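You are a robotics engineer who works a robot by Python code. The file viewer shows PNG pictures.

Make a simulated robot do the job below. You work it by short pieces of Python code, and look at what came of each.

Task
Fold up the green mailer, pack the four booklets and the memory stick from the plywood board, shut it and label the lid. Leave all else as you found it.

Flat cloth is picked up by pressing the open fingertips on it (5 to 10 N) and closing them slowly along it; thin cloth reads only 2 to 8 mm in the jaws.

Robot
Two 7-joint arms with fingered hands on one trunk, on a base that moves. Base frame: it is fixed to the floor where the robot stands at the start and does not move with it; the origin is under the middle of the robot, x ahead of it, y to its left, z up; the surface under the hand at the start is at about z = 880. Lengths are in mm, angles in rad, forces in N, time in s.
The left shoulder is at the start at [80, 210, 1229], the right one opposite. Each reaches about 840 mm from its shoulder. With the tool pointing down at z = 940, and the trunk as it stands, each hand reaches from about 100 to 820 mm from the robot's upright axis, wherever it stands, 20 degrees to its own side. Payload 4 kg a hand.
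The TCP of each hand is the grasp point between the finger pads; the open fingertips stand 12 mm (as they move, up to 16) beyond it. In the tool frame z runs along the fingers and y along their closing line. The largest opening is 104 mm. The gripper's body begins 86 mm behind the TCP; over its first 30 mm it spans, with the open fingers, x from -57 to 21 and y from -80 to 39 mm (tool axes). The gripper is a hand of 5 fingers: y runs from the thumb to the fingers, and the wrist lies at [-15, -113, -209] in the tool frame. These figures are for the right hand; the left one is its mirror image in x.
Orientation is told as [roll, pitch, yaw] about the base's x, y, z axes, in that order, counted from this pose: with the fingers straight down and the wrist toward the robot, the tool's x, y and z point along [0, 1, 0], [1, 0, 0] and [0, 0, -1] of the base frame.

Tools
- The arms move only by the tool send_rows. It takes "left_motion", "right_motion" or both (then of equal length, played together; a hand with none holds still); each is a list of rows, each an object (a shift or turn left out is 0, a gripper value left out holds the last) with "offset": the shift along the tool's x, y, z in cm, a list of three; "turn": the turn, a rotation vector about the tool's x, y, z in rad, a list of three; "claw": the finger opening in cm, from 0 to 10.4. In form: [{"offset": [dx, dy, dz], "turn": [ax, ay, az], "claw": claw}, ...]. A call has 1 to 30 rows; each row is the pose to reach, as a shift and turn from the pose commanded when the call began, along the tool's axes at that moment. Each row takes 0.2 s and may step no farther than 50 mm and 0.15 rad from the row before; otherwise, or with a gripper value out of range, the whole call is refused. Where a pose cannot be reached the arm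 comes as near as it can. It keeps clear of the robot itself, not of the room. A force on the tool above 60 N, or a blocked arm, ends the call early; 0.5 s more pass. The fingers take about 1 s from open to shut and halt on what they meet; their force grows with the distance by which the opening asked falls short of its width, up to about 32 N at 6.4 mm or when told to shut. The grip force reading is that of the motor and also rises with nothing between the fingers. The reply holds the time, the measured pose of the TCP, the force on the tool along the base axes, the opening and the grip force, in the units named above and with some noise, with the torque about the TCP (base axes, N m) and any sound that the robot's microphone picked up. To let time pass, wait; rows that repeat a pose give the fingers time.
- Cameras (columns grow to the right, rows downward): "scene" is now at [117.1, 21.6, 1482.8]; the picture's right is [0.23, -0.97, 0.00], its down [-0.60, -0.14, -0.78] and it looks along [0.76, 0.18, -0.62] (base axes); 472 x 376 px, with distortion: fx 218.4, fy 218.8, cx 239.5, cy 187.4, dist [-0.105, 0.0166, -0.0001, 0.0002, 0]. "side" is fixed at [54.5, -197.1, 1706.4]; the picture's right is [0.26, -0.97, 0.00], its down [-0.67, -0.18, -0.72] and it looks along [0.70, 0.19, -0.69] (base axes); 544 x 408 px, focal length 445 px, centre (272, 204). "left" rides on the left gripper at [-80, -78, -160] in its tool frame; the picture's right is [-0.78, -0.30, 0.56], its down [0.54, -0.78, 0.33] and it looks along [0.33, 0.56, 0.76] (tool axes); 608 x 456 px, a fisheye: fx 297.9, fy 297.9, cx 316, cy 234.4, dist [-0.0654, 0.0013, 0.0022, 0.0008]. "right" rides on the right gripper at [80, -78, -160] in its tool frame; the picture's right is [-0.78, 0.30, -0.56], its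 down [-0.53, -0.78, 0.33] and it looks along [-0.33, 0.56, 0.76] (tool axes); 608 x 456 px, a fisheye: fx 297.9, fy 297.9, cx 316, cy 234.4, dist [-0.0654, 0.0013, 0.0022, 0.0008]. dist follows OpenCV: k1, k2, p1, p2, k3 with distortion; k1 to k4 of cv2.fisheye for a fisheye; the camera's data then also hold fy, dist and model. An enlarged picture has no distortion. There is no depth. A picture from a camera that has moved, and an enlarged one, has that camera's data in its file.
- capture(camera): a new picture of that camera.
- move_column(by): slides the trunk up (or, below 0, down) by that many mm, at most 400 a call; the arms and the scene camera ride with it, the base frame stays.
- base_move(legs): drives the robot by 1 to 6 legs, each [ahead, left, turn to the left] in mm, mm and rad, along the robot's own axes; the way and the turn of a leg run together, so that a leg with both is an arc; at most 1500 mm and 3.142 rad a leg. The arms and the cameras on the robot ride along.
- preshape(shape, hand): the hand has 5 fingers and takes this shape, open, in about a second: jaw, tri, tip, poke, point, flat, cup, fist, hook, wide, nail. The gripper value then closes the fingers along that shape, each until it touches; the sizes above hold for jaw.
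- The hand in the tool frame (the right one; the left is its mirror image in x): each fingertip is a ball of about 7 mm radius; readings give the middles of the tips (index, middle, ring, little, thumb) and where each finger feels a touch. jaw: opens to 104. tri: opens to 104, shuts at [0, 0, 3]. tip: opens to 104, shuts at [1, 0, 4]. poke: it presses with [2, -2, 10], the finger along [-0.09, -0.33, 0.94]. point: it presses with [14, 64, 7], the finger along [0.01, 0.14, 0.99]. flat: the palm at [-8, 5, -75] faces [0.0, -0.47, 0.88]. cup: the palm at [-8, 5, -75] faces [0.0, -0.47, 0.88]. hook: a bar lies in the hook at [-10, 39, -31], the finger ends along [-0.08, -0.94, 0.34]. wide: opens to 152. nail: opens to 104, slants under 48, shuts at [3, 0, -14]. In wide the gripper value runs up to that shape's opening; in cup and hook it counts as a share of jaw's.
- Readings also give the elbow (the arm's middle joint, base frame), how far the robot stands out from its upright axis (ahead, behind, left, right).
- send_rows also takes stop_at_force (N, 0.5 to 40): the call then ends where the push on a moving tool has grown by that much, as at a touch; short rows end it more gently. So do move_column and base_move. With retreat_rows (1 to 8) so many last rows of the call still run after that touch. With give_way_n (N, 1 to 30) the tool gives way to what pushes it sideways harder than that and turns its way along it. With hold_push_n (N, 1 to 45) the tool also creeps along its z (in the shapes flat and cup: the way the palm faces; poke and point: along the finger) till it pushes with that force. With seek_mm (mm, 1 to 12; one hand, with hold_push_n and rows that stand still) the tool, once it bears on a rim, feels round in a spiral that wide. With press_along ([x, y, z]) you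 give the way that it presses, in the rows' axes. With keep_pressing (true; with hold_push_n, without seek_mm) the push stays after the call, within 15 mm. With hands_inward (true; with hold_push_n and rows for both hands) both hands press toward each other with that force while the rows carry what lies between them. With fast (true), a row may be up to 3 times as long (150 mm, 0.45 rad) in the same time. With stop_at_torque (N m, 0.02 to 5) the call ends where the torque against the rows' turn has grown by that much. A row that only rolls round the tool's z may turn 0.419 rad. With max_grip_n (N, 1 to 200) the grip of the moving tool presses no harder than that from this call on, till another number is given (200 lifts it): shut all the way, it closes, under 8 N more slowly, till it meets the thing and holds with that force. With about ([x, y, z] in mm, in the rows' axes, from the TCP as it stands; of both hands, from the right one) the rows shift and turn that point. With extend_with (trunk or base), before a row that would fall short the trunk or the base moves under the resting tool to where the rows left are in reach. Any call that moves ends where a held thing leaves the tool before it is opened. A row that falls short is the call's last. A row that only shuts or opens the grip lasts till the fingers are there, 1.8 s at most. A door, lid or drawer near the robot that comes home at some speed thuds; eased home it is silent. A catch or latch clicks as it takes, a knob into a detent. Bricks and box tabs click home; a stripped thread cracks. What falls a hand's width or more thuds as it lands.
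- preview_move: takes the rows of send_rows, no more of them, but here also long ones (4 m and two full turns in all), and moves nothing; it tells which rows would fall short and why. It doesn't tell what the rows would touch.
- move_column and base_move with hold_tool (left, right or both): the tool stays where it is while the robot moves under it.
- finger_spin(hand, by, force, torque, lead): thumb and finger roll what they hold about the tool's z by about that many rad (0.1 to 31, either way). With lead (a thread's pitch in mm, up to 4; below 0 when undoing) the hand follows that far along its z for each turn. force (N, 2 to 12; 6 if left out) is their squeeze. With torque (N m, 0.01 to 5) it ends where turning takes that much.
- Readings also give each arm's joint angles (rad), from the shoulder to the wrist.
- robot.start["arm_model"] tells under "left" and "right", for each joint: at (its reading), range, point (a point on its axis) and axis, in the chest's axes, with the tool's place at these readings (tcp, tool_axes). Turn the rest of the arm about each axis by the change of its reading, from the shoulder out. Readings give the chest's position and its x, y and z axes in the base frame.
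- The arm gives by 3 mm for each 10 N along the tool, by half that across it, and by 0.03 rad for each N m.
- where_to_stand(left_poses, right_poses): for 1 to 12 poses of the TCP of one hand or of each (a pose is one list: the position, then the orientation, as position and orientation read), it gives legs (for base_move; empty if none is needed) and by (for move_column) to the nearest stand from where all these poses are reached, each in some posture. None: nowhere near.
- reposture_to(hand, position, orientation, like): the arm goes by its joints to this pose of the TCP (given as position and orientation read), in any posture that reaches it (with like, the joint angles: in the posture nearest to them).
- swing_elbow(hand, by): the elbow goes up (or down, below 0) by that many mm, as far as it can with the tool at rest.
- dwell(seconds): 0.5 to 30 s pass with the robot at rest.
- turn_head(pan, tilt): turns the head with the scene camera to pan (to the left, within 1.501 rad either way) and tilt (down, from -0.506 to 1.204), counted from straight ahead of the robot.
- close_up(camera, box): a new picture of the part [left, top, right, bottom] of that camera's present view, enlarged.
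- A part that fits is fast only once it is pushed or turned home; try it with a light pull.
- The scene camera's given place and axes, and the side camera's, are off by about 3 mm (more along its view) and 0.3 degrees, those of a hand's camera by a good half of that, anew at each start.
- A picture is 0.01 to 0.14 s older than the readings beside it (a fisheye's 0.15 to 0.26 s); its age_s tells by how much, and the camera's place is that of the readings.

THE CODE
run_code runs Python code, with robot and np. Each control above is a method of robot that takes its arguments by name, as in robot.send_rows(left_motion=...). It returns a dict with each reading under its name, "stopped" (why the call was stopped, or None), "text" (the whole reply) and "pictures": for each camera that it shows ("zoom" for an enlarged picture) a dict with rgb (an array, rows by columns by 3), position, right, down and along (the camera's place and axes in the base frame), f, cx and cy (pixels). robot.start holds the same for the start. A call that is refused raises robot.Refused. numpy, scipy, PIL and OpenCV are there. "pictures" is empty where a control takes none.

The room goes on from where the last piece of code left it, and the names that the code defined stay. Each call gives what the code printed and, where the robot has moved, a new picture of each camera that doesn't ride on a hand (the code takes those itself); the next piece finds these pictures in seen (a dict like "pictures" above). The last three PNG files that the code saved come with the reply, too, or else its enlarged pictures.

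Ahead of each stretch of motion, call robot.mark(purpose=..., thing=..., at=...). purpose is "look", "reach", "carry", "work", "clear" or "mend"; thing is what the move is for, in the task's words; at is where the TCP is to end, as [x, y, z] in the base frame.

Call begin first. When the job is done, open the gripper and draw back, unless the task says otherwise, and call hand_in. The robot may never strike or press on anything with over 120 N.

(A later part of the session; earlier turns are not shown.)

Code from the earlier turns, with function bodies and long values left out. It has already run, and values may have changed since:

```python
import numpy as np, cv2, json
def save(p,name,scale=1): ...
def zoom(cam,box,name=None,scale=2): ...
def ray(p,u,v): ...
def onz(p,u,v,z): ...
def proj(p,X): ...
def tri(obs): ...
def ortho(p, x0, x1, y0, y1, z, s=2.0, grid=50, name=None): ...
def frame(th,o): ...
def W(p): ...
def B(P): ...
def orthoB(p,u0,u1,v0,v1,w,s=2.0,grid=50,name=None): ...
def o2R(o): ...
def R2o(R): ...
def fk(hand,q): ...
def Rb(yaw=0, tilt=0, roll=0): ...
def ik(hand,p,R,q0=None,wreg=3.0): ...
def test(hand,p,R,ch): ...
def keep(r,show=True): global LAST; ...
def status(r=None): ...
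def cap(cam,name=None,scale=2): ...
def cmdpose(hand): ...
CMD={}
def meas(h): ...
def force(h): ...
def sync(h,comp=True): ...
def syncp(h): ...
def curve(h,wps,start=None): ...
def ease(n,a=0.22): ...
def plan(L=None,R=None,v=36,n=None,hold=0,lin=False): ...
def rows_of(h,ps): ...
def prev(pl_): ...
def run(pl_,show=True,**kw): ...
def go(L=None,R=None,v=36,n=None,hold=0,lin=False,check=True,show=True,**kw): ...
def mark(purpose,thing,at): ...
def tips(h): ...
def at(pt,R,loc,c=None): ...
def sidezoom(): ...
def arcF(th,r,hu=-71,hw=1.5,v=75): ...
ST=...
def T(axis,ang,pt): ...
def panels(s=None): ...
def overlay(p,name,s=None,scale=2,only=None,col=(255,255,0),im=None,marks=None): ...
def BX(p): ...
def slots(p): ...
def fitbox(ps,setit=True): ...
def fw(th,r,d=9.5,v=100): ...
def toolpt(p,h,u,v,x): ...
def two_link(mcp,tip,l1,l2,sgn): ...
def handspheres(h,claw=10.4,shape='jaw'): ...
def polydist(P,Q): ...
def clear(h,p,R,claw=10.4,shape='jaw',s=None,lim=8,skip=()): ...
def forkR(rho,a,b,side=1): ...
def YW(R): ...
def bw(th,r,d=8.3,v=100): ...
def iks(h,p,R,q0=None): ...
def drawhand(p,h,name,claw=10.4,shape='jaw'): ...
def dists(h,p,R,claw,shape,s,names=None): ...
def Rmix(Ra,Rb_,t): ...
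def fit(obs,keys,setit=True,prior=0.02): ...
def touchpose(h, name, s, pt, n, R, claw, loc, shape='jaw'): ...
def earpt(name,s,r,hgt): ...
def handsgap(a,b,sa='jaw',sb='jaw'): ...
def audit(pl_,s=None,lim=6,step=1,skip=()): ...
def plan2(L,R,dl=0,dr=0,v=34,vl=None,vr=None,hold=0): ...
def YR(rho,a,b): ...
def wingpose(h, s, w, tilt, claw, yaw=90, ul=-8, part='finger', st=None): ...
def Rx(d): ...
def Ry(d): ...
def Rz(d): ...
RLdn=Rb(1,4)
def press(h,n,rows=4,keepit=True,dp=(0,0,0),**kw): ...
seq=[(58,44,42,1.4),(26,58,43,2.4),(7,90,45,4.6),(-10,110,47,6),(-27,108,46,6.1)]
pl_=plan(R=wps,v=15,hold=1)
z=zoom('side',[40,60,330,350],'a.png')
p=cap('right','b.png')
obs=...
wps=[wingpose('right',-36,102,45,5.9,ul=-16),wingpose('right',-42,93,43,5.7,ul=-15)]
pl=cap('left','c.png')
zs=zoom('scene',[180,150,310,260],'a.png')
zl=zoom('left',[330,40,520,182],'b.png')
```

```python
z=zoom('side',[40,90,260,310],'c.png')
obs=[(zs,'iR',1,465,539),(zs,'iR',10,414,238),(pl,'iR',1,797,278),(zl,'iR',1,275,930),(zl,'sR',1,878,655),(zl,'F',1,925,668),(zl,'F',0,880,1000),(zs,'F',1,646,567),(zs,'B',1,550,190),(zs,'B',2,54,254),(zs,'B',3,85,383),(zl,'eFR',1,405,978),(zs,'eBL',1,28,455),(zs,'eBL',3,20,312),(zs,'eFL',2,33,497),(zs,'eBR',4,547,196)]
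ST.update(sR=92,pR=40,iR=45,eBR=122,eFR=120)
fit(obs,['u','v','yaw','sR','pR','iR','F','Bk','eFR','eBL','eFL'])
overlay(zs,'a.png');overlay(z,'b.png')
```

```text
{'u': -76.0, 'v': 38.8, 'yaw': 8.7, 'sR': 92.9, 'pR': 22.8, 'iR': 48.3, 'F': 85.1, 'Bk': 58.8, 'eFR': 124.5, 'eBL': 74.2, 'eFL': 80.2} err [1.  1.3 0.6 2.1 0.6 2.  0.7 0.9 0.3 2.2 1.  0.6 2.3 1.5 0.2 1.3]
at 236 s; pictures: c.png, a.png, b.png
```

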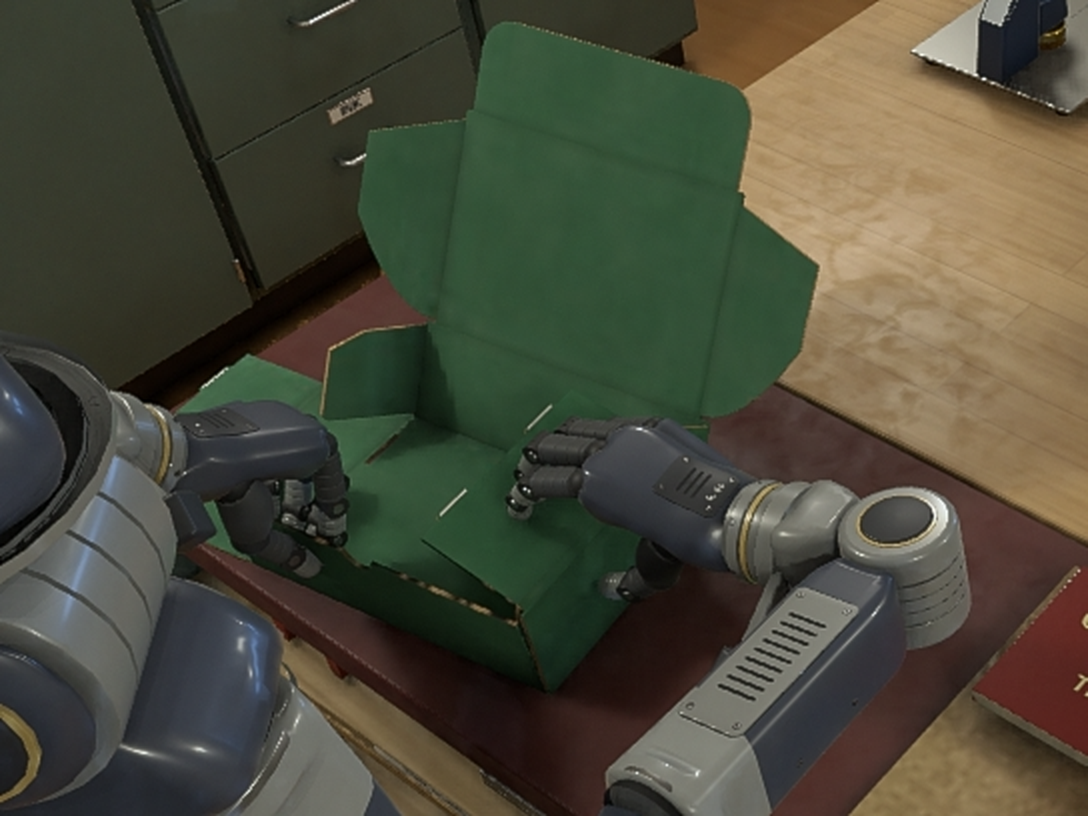

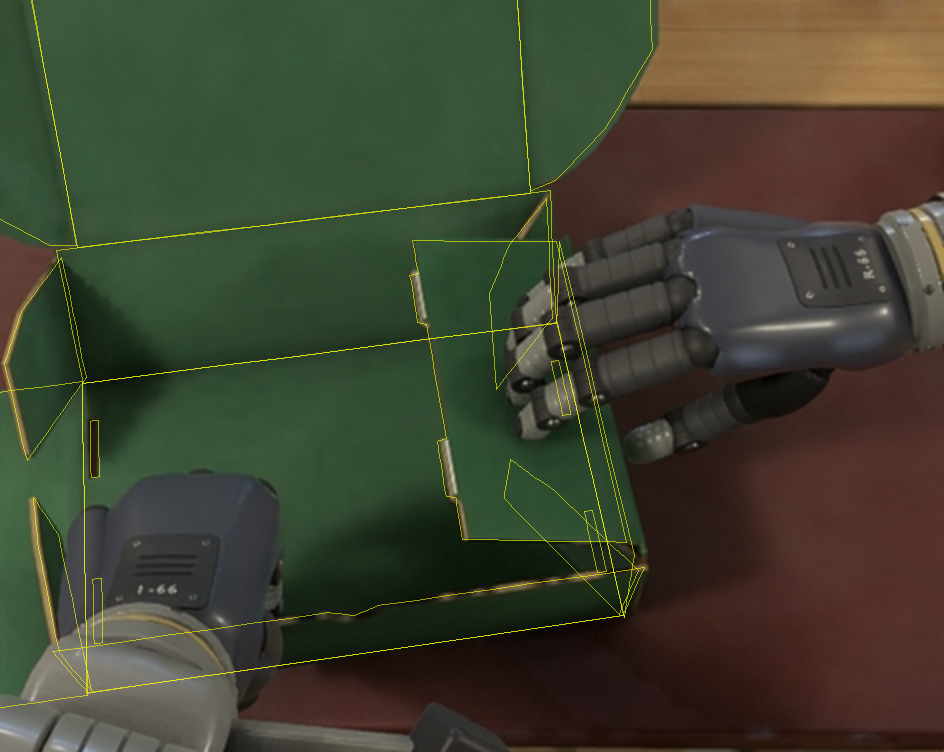

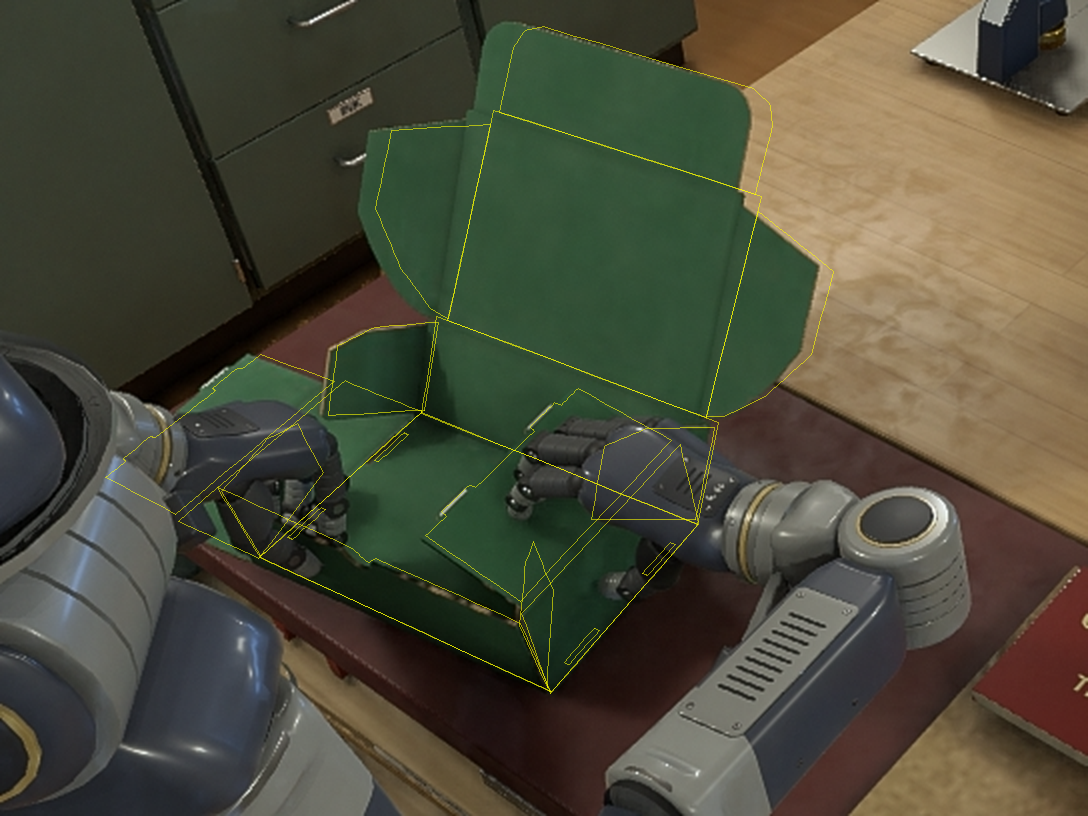

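```python
obs2=obs+[(z,'lid',1,745,193),(z,'lid',2,468,110),(z,'B',2,428,321),(z,'B',3,414,415),(z,'eBL',1,320,415),(z,'F',1,519,620),(z,'F',0,549,690),(z,'iR',1,421,540)]
fit(obs2,['u','v','yaw','sR','pR','iR','F','Bk','lid','eFR','eBL','eFL'])
def earpose(Bk,lean,claw,e=84,r=53,hgt=49,yaw=-96):
    pt,n=earpt('eBL',{'Bk':Bk,'eBL':e},r,hgt)
    return (pt,Rz(ST['yaw'])@Ry(lean)@Rb(yaw,0),claw)
E0=earpose(ST['Bk'],5,4.5); E1=earpose(87,-19,0)
print(np.round(E0[0]),np.round(E1[0]),np.round(E0[1],2))
print(clear('left',*E0,lim=12)); print(clear('left',*E1,s={'Bk':87,'eBL':84,'lid':0,'F':74},lim=12))
pL,RL=meas('left')
Lw=[(pL+[-3,0,6],RLdn,3.6),(pL+[-8,4,42],Rb(-6,4),4.5),(np.array([-120,128,122.]),Rb(-45,2),4.5),(E0[0]+[-6,0,42],E0[1],4.5),E0]
pl_=plan(L=Lw,v=30); print(len(pl_['left']))
audit(pl_,s={'F':74},lim=10)
print(iks('left',E0[0],E0[1],np.array([-0.8,-0.4,-1,1.7,-1,-1.6,1.1]))[1])
```

```text
{'u': -77.4, 'v': 39.3, 'yaw': 9.0, 'sR': 92.9, 'pR': 21.1, 'iR': 49.6, 'F': 85.8, 'Bk': 58.3, 'lid': 3.4, 'eFR': 123.6, 'eBL': 74.0, 'eFL': 80.8} err [1.1 2.3 1.  2.  0.1 1.8 0.4 1.1 1.7 0.8 2.8 1.1 4.  0.4 1.3 2.4 2.4 1.5 5.2 3.1 3.  1.6 1.1 3. ]
[-38. 172.  71.] [-68. 167.  53.] [[ 1.   0.1 -0.1]
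 [ 0.1 -1.  -0. ]
 [-0.1  0.  -1. ]]
t2:eBL=12 tT:eBL=12
iT:eBL=-1 t2:eBL=-1 mT:eBL=-1 tT:eBL=-1 i3:eBL=-1 m3:eBL=-1 rT:eBL=-1 r3:eBL=-0 lT:eBL=2
21
0 gap 102 L[-163.   74.   52.]: t2:F=-1 tT:F=-1 t1:F=8
1 gap 102 L[-166.   74.   66.]: t2:F=3 tT:F=3
2 gap 105 L[-168.   77.   87.]: t2:F=8 tT:F=8
19 gap 150 L[-39. 172.  81.]: t2:eBL=10
preview: every row is in reach
ik 28/0.16 q=[-1.9, -0.9, 1.6, 1.7, 1.6, -1.3, -1.2] elb=[-346.  434.  240.] wr=[-72. 313. 268.]
at 236 s; pictures: scene, side
```

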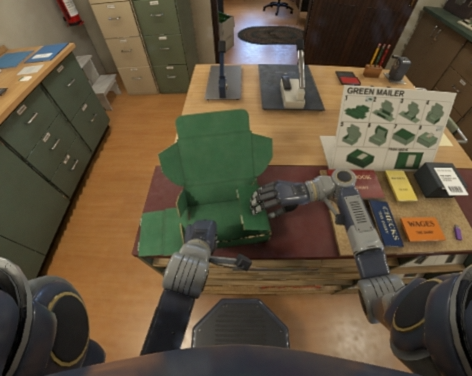

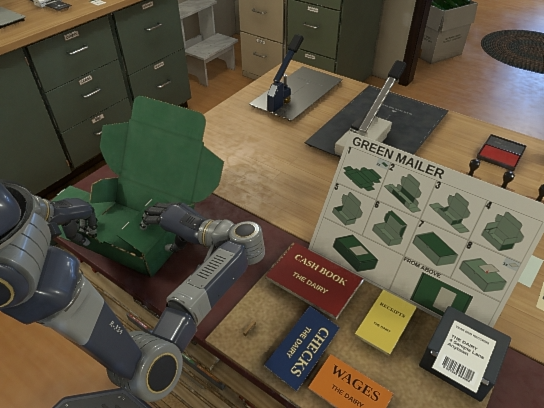

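```python
pR,RR=CMD['right']
Rw=[(pR+Rz(ST['yaw'])@[-2.5,-5,0],RR,5.7)]
a=plan(L=Lw[:-1],v=32)['left']; b=plan(R=Rw,n=2)['right']
a=[(CMD['left'][0],CMD['left'][1],0.0)]*2+[(pL+[-1,0,1],RLdn,3.0)]+a
b+=[b[-1]]*(len(a)-len(b))
pl_={'left':a,'right':b}
if prev(pl_):
    mark('reach','back left ear of the mailer',Lw[-2][0])
    r=run(pl_)
    z=zoom('side',[40,90,260,310],'a.png'); pl=cap('left','b.png'); zs=zoom('scene',[160,150,310,265],'c.png')
```

```text
preview: every row is in reach
t=241.1 stopped=None
 L p=[-45.9 170.1 111.7] rpy=[ -5.   -0.7 -87.1] F=[-0.5 -0.9  0.3] w=45.1 g=0.2 q=[0.59, 0.59, -0.52, 1.56, 1.05, -1.98, -1.15] elb=[-276.  294.  162.]
 R p=[-77.3 -74.2  74.8] rpy=[ -0.2 -43.7 100.5] F=[-0.4 -0.   6.6] w=56.3 g=0.0 q=[0.84, 0.46, -0.97, 1.24, 1.78, -1.68, -1.65] elb=[-324. -318.  148.]
  * right_touch: [None, [-10.9, 34.1, 11.9], None, None, None]
  * left joints allow a turn about the tool's z of: [2.269, -2.269]
  * right joints allow a turn about the tool's z of: [2.269, -1.745]
at 241 s; pictures: scene, side, a.png, b.png, c.png
```

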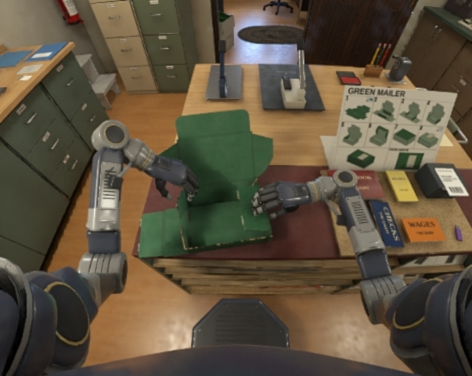

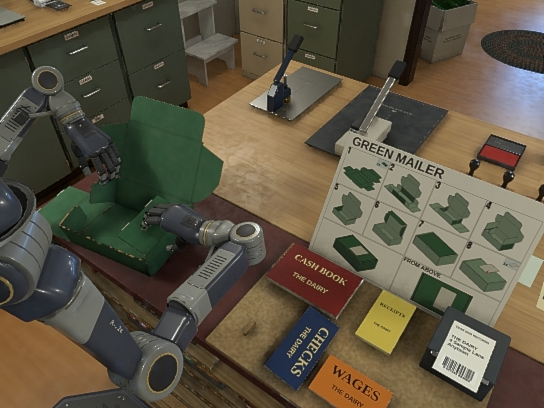

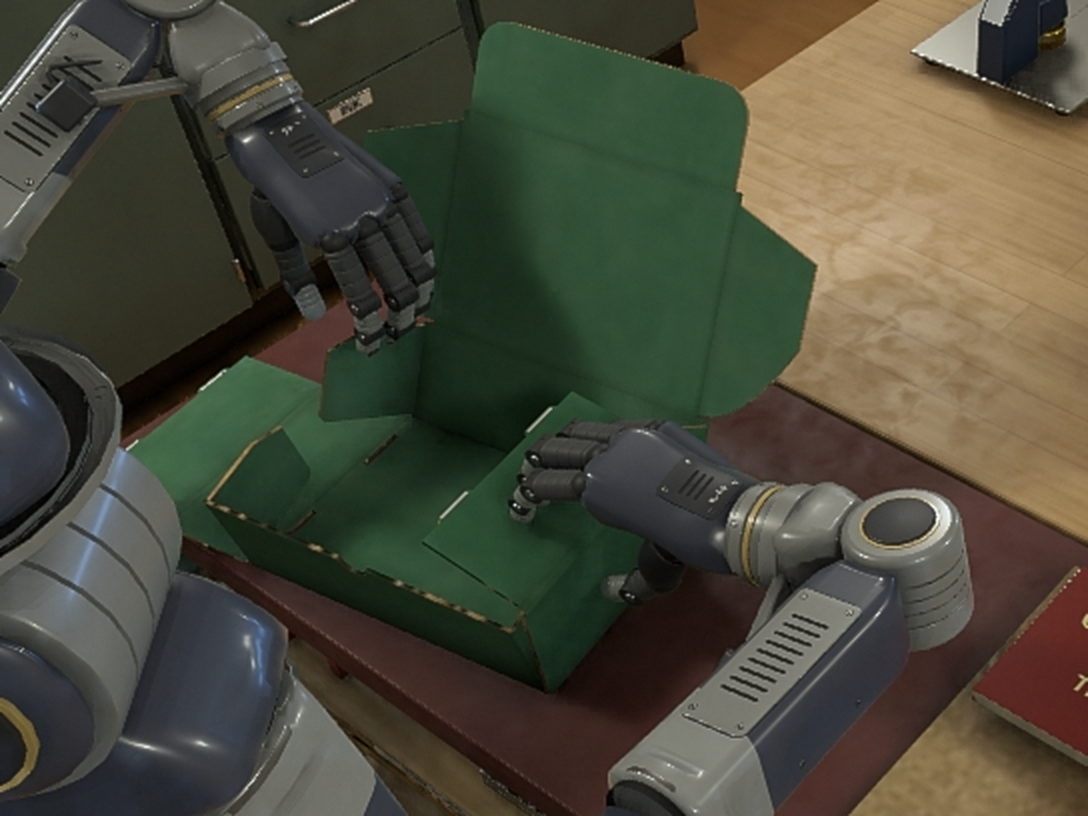

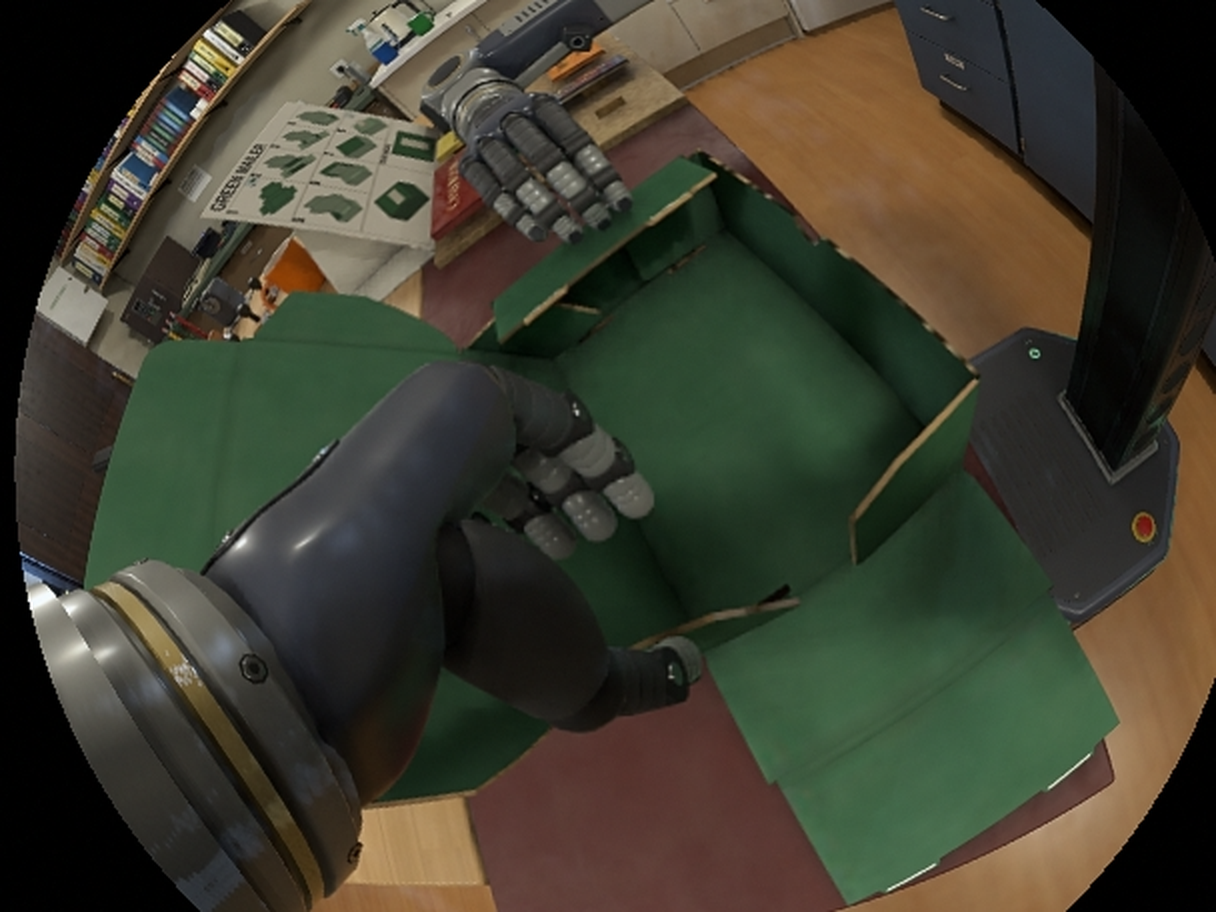

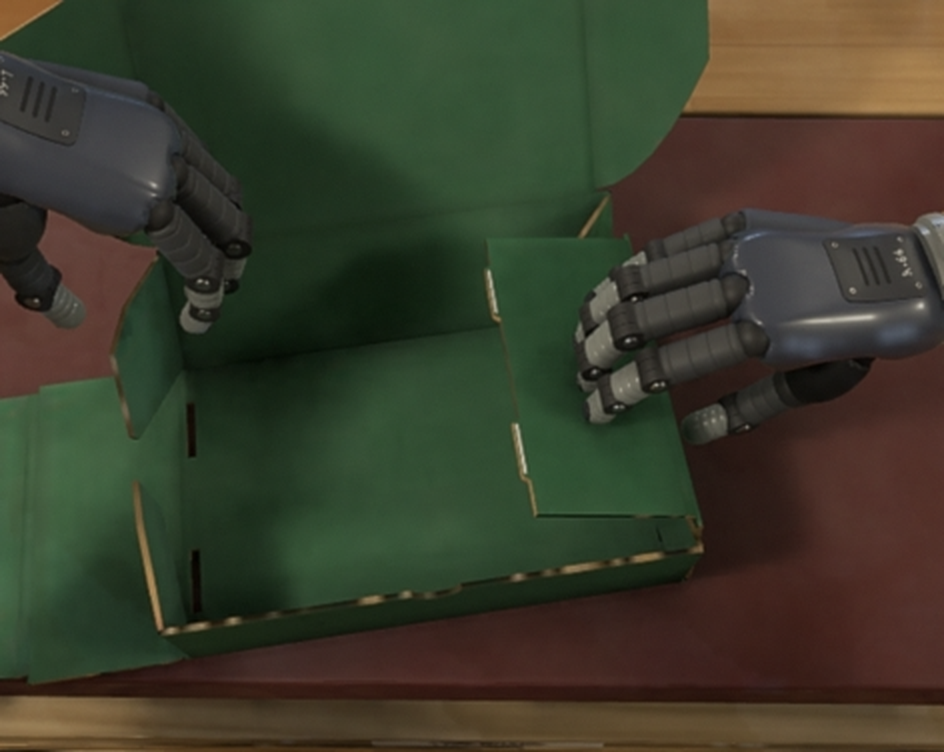

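```python
obs=[(pl,'sL',1,1052,590),(pl,'sL',2,770,784),(pl,'sL',3,708,652),(pl,'sL',0,968,473),(pl,'iL',1,1119,723),(pl,'iL',10,848,902),(pl,'F',5,978,375),(pl,'eFL',1,857,562),(pl,'eFL',2,852,520),(pl,'eBL',2,798,601),(pl,'eBR',1,598,312),(pl,'iR',1,716,175),(pl,'iR',10,500,342),(pl,'F',1,703,153),(pl,'B',1,470,346),(pl,'eFR',1,640,278),(zs,'eBL',1,133,436),(zs,'B',1,608,190),(z,'lid',1,742,193),(z,'lid',2,464,111),(z,'eBL',1,320,417)]
fit(obs,['u','v','yaw','sR','pR','iR','F','Bk','lid','eFR','eBR','eBL','eFL'])
overlay(pl,'b.png')
E0=earpose(ST['Bk'],3,4.5,e=82,yaw=-94)
arc=[earpose(b,3-(b-ST['Bk'])*0.6,0,e=82+(b-ST['Bk'])*0.1,yaw=-94) for b in (68,77,86)]
print(np.round(E0[0]),[np.round(a[0]) for a in arc])
pl_=plan(L=[E0]+arc,v=15); prev(pl_)
print(clear('left',*arc[-1],s={'Bk':86,'eBL':85,'lid':0},lim=12))
```

```text
{'u': -77.2, 'v': 40.6, 'yaw': 9.3, 'sR': 91.7, 'pR': 22.8, 'iR': 51.4, 'F': 80.2, 'Bk': 60.5, 'lid': 0.5, 'eFR': 91.7, 'eBR': 114.7, 'eBL': 71.0, 'eFL': 81.5} err [ 2.1  0.7  3.1  2.5  0.9  1.1  2.5  2.   0.3 27.5  7.7  0.4  0.4  4.2  5.4  0.4  8.2  2.8  1.9  2.2  0.5]
[-41. 175.  70.] [array([-50., 172.,  67.]), array([-59., 170.,  61.]), array([-68., 168.,  54.])]
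preview: every row is in reach
mT:eBL=-2 iT:eBL=-2 m3:eBL=-2 rT:eBL=-2 i3:eBL=-1 r3:eBL=-1 lT:eBL=-1 t2:eBL=-1 l3:eBL=-1
at 241 s; pictures: scene, side, b.png
```

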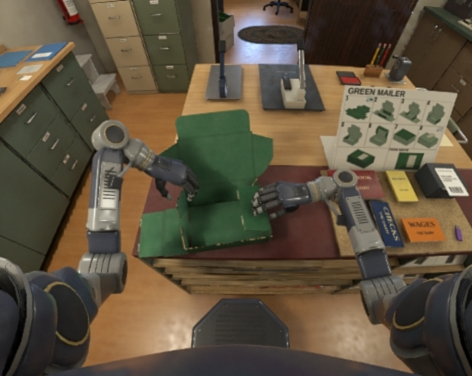

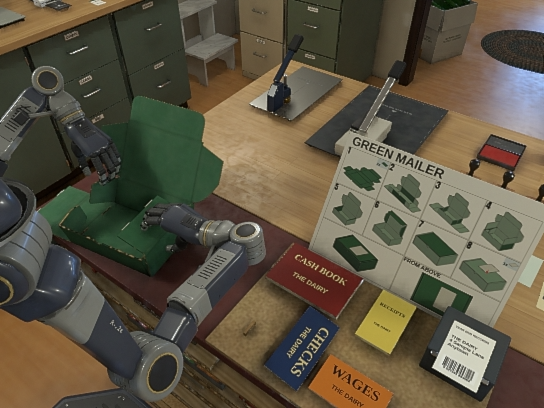

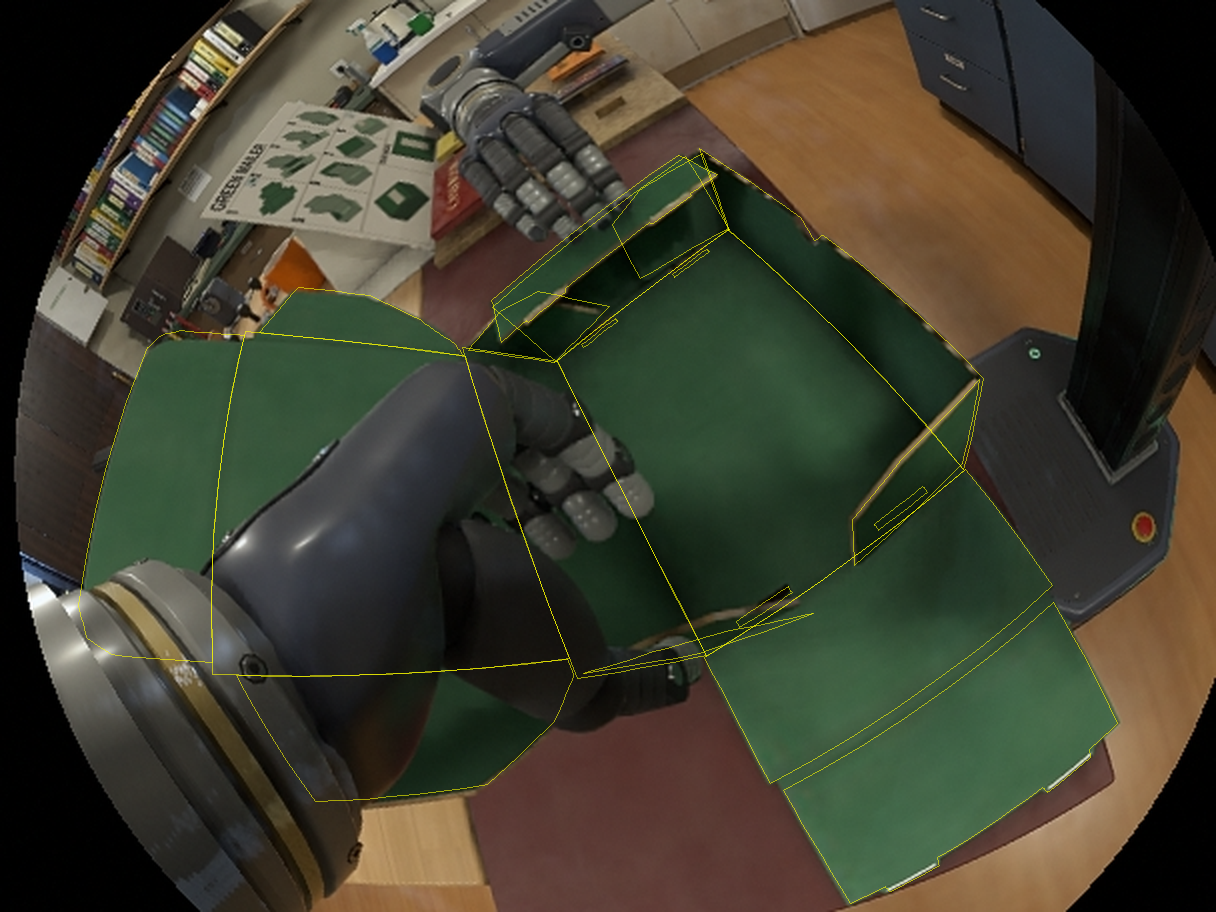

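```python
ST['eBL']=76
E0=earpose(ST['Bk'],3,2.6,e=82,yaw=-94)
a=plan(L=[E0],v=14)['left']; a+=[(E0[0],E0[1],0.0)]*3
mark('reach','back left ear of the mailer',E0[0])
r=run({'left':a},max_grip_n=24)
mark('work','back wall of the mailer',arc[-1][0])
r=go(L=arc,n=7,hold=2)
z=zoom('side',[40,90,260,310],'a.png'); pl=cap('left','b.png'); zs=zoom('scene',[160,150,310,265],'c.png')
```

```text
t=244.1 stopped=None
 L p=[-41.8 173.7  70.9] rpy=[ -3.2  -0.4 -84.9] F=[ 0.3 -0.7 -0.7] w=0.1 g=24.3 q=[0.7, 0.52, -0.66, 1.54, 1.01, -1.84, -1.23] elb=[-300.  296.  151.]
 R p=[-77.9 -74.6  73.6] rpy=[ -0.1 -43.7 100.5] F=[-1.3 -0.6  5.7] w=56.6 g=0.0 q=[0.84, 0.46, -0.97, 1.24, 1.78, -1.68, -1.65] elb=[-324. -318.  148.]
  * left_mean force: [-0.48, -0.71, 0.5]
  * left_touch: [[-6.0, 1.6, 5.3], [9.7, 1.0, 2.8], [27.4, 1.4, 1.2], None, [0.1, -1.5, 3.0]]
  * right_mean force: [0.03, -0.59, 5.42]
  * right_touch: [None, [-11.6, 35.4, 12.6], None, None, None]
  * left joints allow a turn about the tool's z of: [2.269, -2.443]
preview: every row is in reach
t=246.2 stopped=None
 L p=[-68.8 166.7  55. ] rpy=[ 12.7   0.8 -84.4] F=[ 0.5 -0.4  2.2] w=0.1 g=23.9 q=[0.86, 0.2, -0.7, 1.84, 0.79, -1.74, -1.47] elb=[-376.  244.  120.]
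 R p=[-75.7 -75.   70.6] rpy=[  0.1 -43.4 100.1] F=[ 0.4 -1.1  2.1] w=56.6 g=0.0 q=[0.84, 0.46, -0.97, 1.23, 1.77, -1.68, -1.65] elb=[-322. -321.  146.]
  * left_mean force: [0.54, -1.24, 3.45]
  * left_touch: [[-6.9, 1.0, 4.5], [10.3, -0.3, 3.1], [27.4, -0.5, 0.1], [40.3, -2.3, -8.4], [-0.2, -2.1, 3.2]]
  * right_mean force: [0.84, -0.69, 2.66]
  * right_touch: [None, [-11.6, 34.3, 11.8], None, None, None]
  * left joints allow a turn about the tool's z of: [3.491, -1.222]
at 246 s; pictures: scene, side, a.png, b.png, c.png
```

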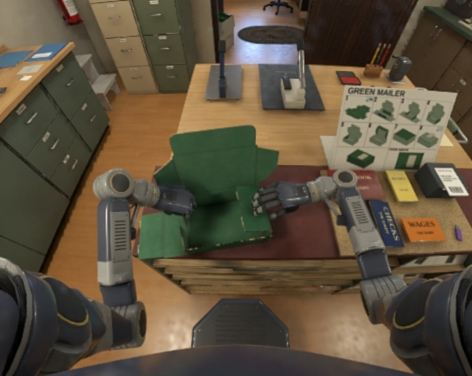

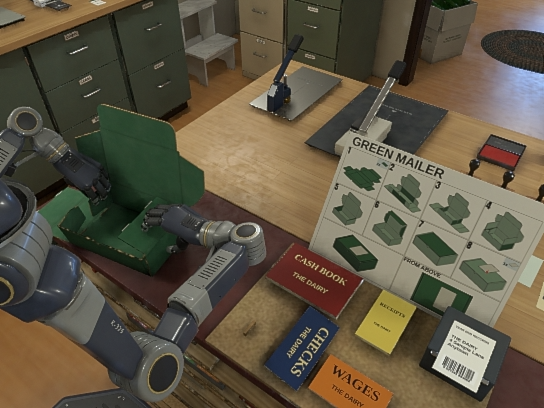

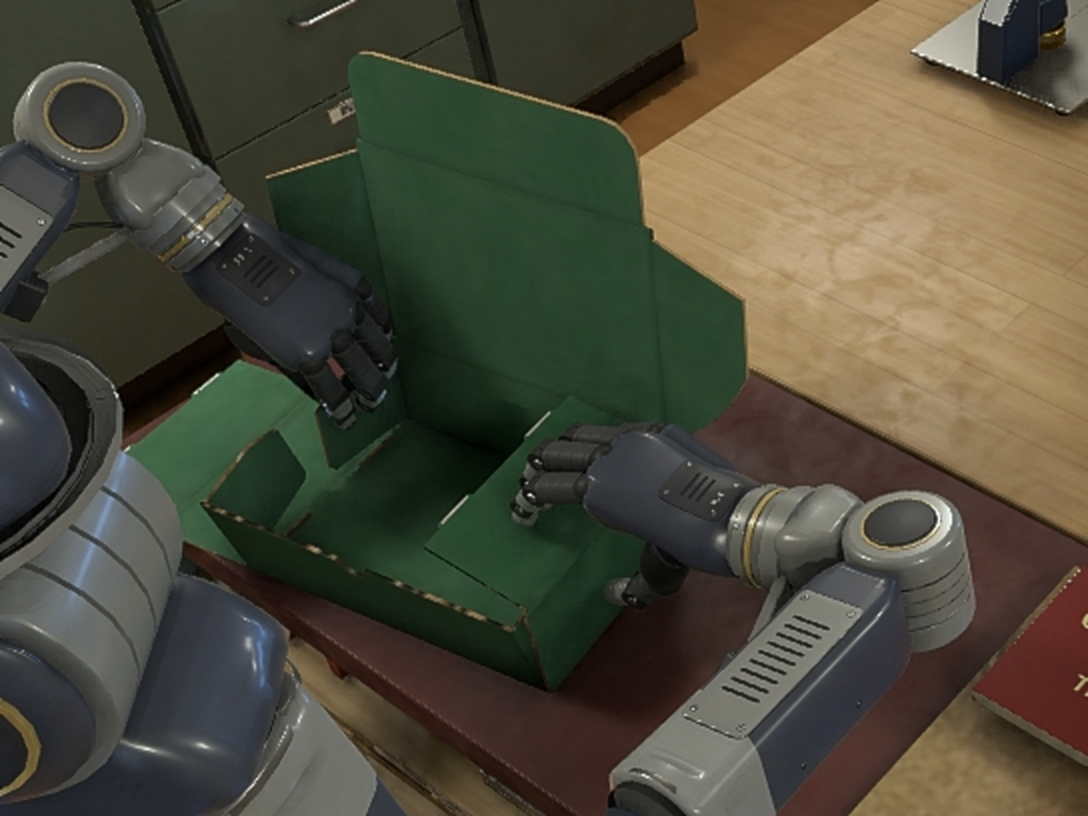

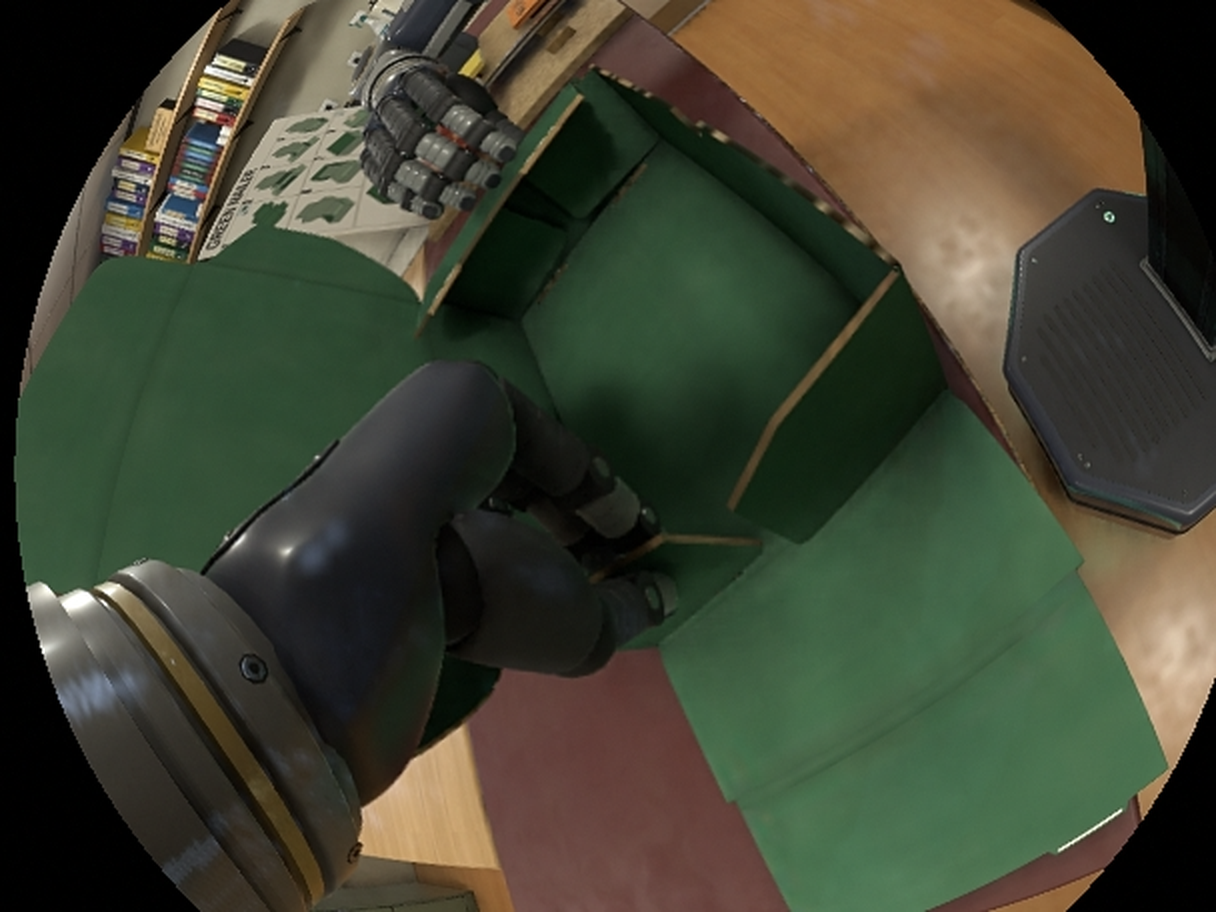

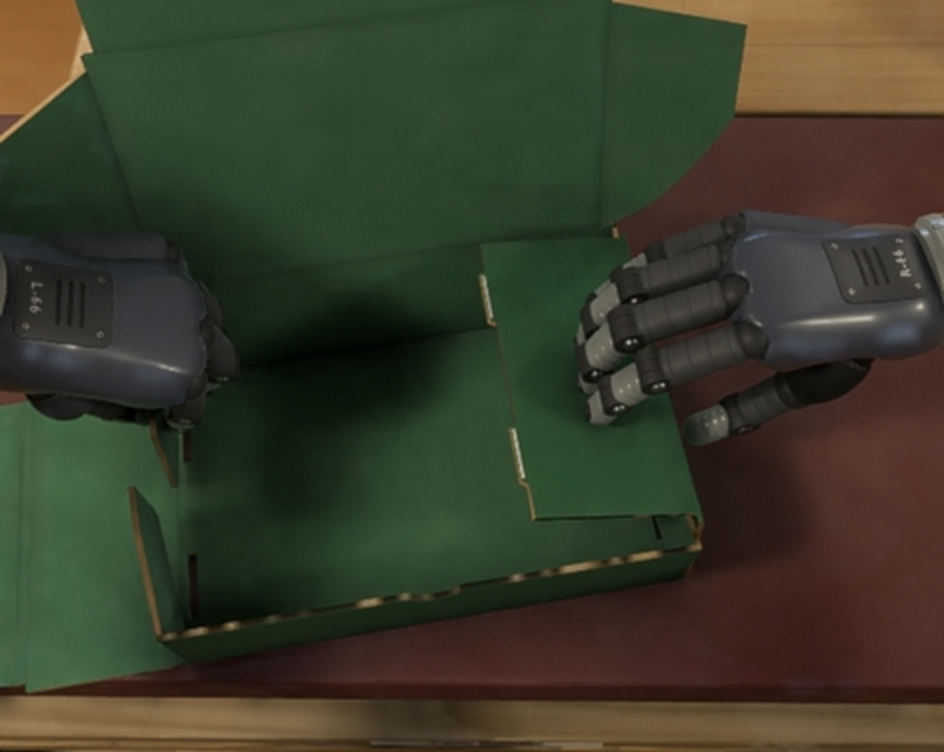

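```python
obs=[(pl,'sL',1,1083,561),(pl,'sL',2,727,802),(pl,'sL',3,661,646),(pl,'sL',0,948,390),(pl,'iL',1,1167,768),(pl,'F',5,900,266),(pl,'eFL',1,803,542),(pl,'eFL',2,733,510),(pl,'eBL',2,762,542),(pl,'iR',1,581,96),(pl,'iR',10,419,333),(pl,'F',1,592,67),(pl,'F',0,660,140),(pl,'B',0,524,318),(pl,'eFR',1,585,218),(pl,'eBR',1,568,232),(z,'lid',1,651,232),(z,'lid',2,358,141),(z,'F',0,550,689),(zs,'iR',1,535,518),(zs,'F',1,701,545)]
ST.update(Bk=86,eBL=85,eBR=92)
fit(obs,['u','v','yaw','sR','pR','iR','F','Bk','lid','eFR','eBR','eBL','eFL'])
def pinchpose(h,phi,d,wt,ul=-12,st=10.0,yaw=90):
    t=np.radians(phi); hp=np.array([-6.5*np.sin(t/2),75.5+6.5*np.cos(t/2)])
    f=hp+d*np.array([-np.sin(t),np.cos(t)])+9.3*np.array([np.cos(t),np.sin(t)])
    th=np.array([st,wt]); dv=f-th; tilt=np.degrees(np.arctan2(dv[1],-dv[0]))+2; claw=(np.linalg.norm(dv)-15)/10
    return wingpose(h,st,wt,tilt,claw,yaw=yaw,ul=ul,part='thumb')
seq=[pinchpose('right',*a) for a in [(100,39,43),(125,42,38),(150,44,34)]]
print([ (np.round(s[0]),round(s[2],1)) for s in seq], CMD['right'][0])
pl_=plan(R=seq,n=10,hold=2)
audit(pl_,lim=4,skip=('iR','sR'))
mark('work','right inner wall of the mailer',seq[-1][0])
r=run(pl_)
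pl=cap('left','b.png'); zs=zoom('scene',[160,150,310,265],'c.png'); p=cap('right','a.png')
```

```text
{'u': -78.6, 'v': 42.4, 'yaw': 10.4, 'sR': 88.1, 'pR': 26.9, 'iR': 55.9, 'F': 81.1, 'Bk': 100.3, 'lid': -24.3, 'eFR': 94.6, 'eBR': 56.5, 'eBL': 80.0, 'eFL': 80.5} err [1.4 1.5 1.5 1.7 1.6 0.3 0.8 0.4 2.  1.  0.6 1.6 4.2 3.9 2.7 0.1 2.6 3.7 0.4 0.6 3. ]
[(array([-71., -64.,  66.]), np.float64(5.2)), (array([-72., -63.,  53.]), np.float64(4.5)), (array([-71., -67.,  42.]), np.float64(3.2))] [-75.7 -74.5  71.7]
preview: every row is in reach
t=249.2 stopped=None
 L p=[-68.7 168.3  52.9] rpy=[ 12.5   0.9 -84.3] F=[-0.   0.6  2.8] w=0.1 g=24.0 q=[0.86, 0.2, -0.7, 1.84, 0.79, -1.75, -1.46] elb=[-376.  244.  120.]
 R p=[-72.7 -66.8  42.4] rpy=[  0.2 -13.9 100.5] F=[-0.5 -1.9 -0.4] w=29.9 g=6.3 q=[0.79, 0.55, -1.13, 1.48, 1.36, -1.53, -1.34] elb=[-303. -333.  161.]
  * left_mean force: [-0.13, 0.45, 2.65]
  * left_touch: [[-5.9, 1.9, 5.0], [10.1, 0.2, 3.8], [26.3, -1.7, -1.6], None, [0.1, -2.0, 2.8]]
  * right_mean force: [-0.2, -1.37, 2.65]
  * right_touch: [[7.0, 16.4, 5.0], [-11.7, 16.1, 5.4], None, None, [1.1, -14.4, 3.9]]
  * right joints allow a turn about the tool's z of: [3.665, -2.269]
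at 249 s; pictures: scene, side, b.png, c.png, a.png
```

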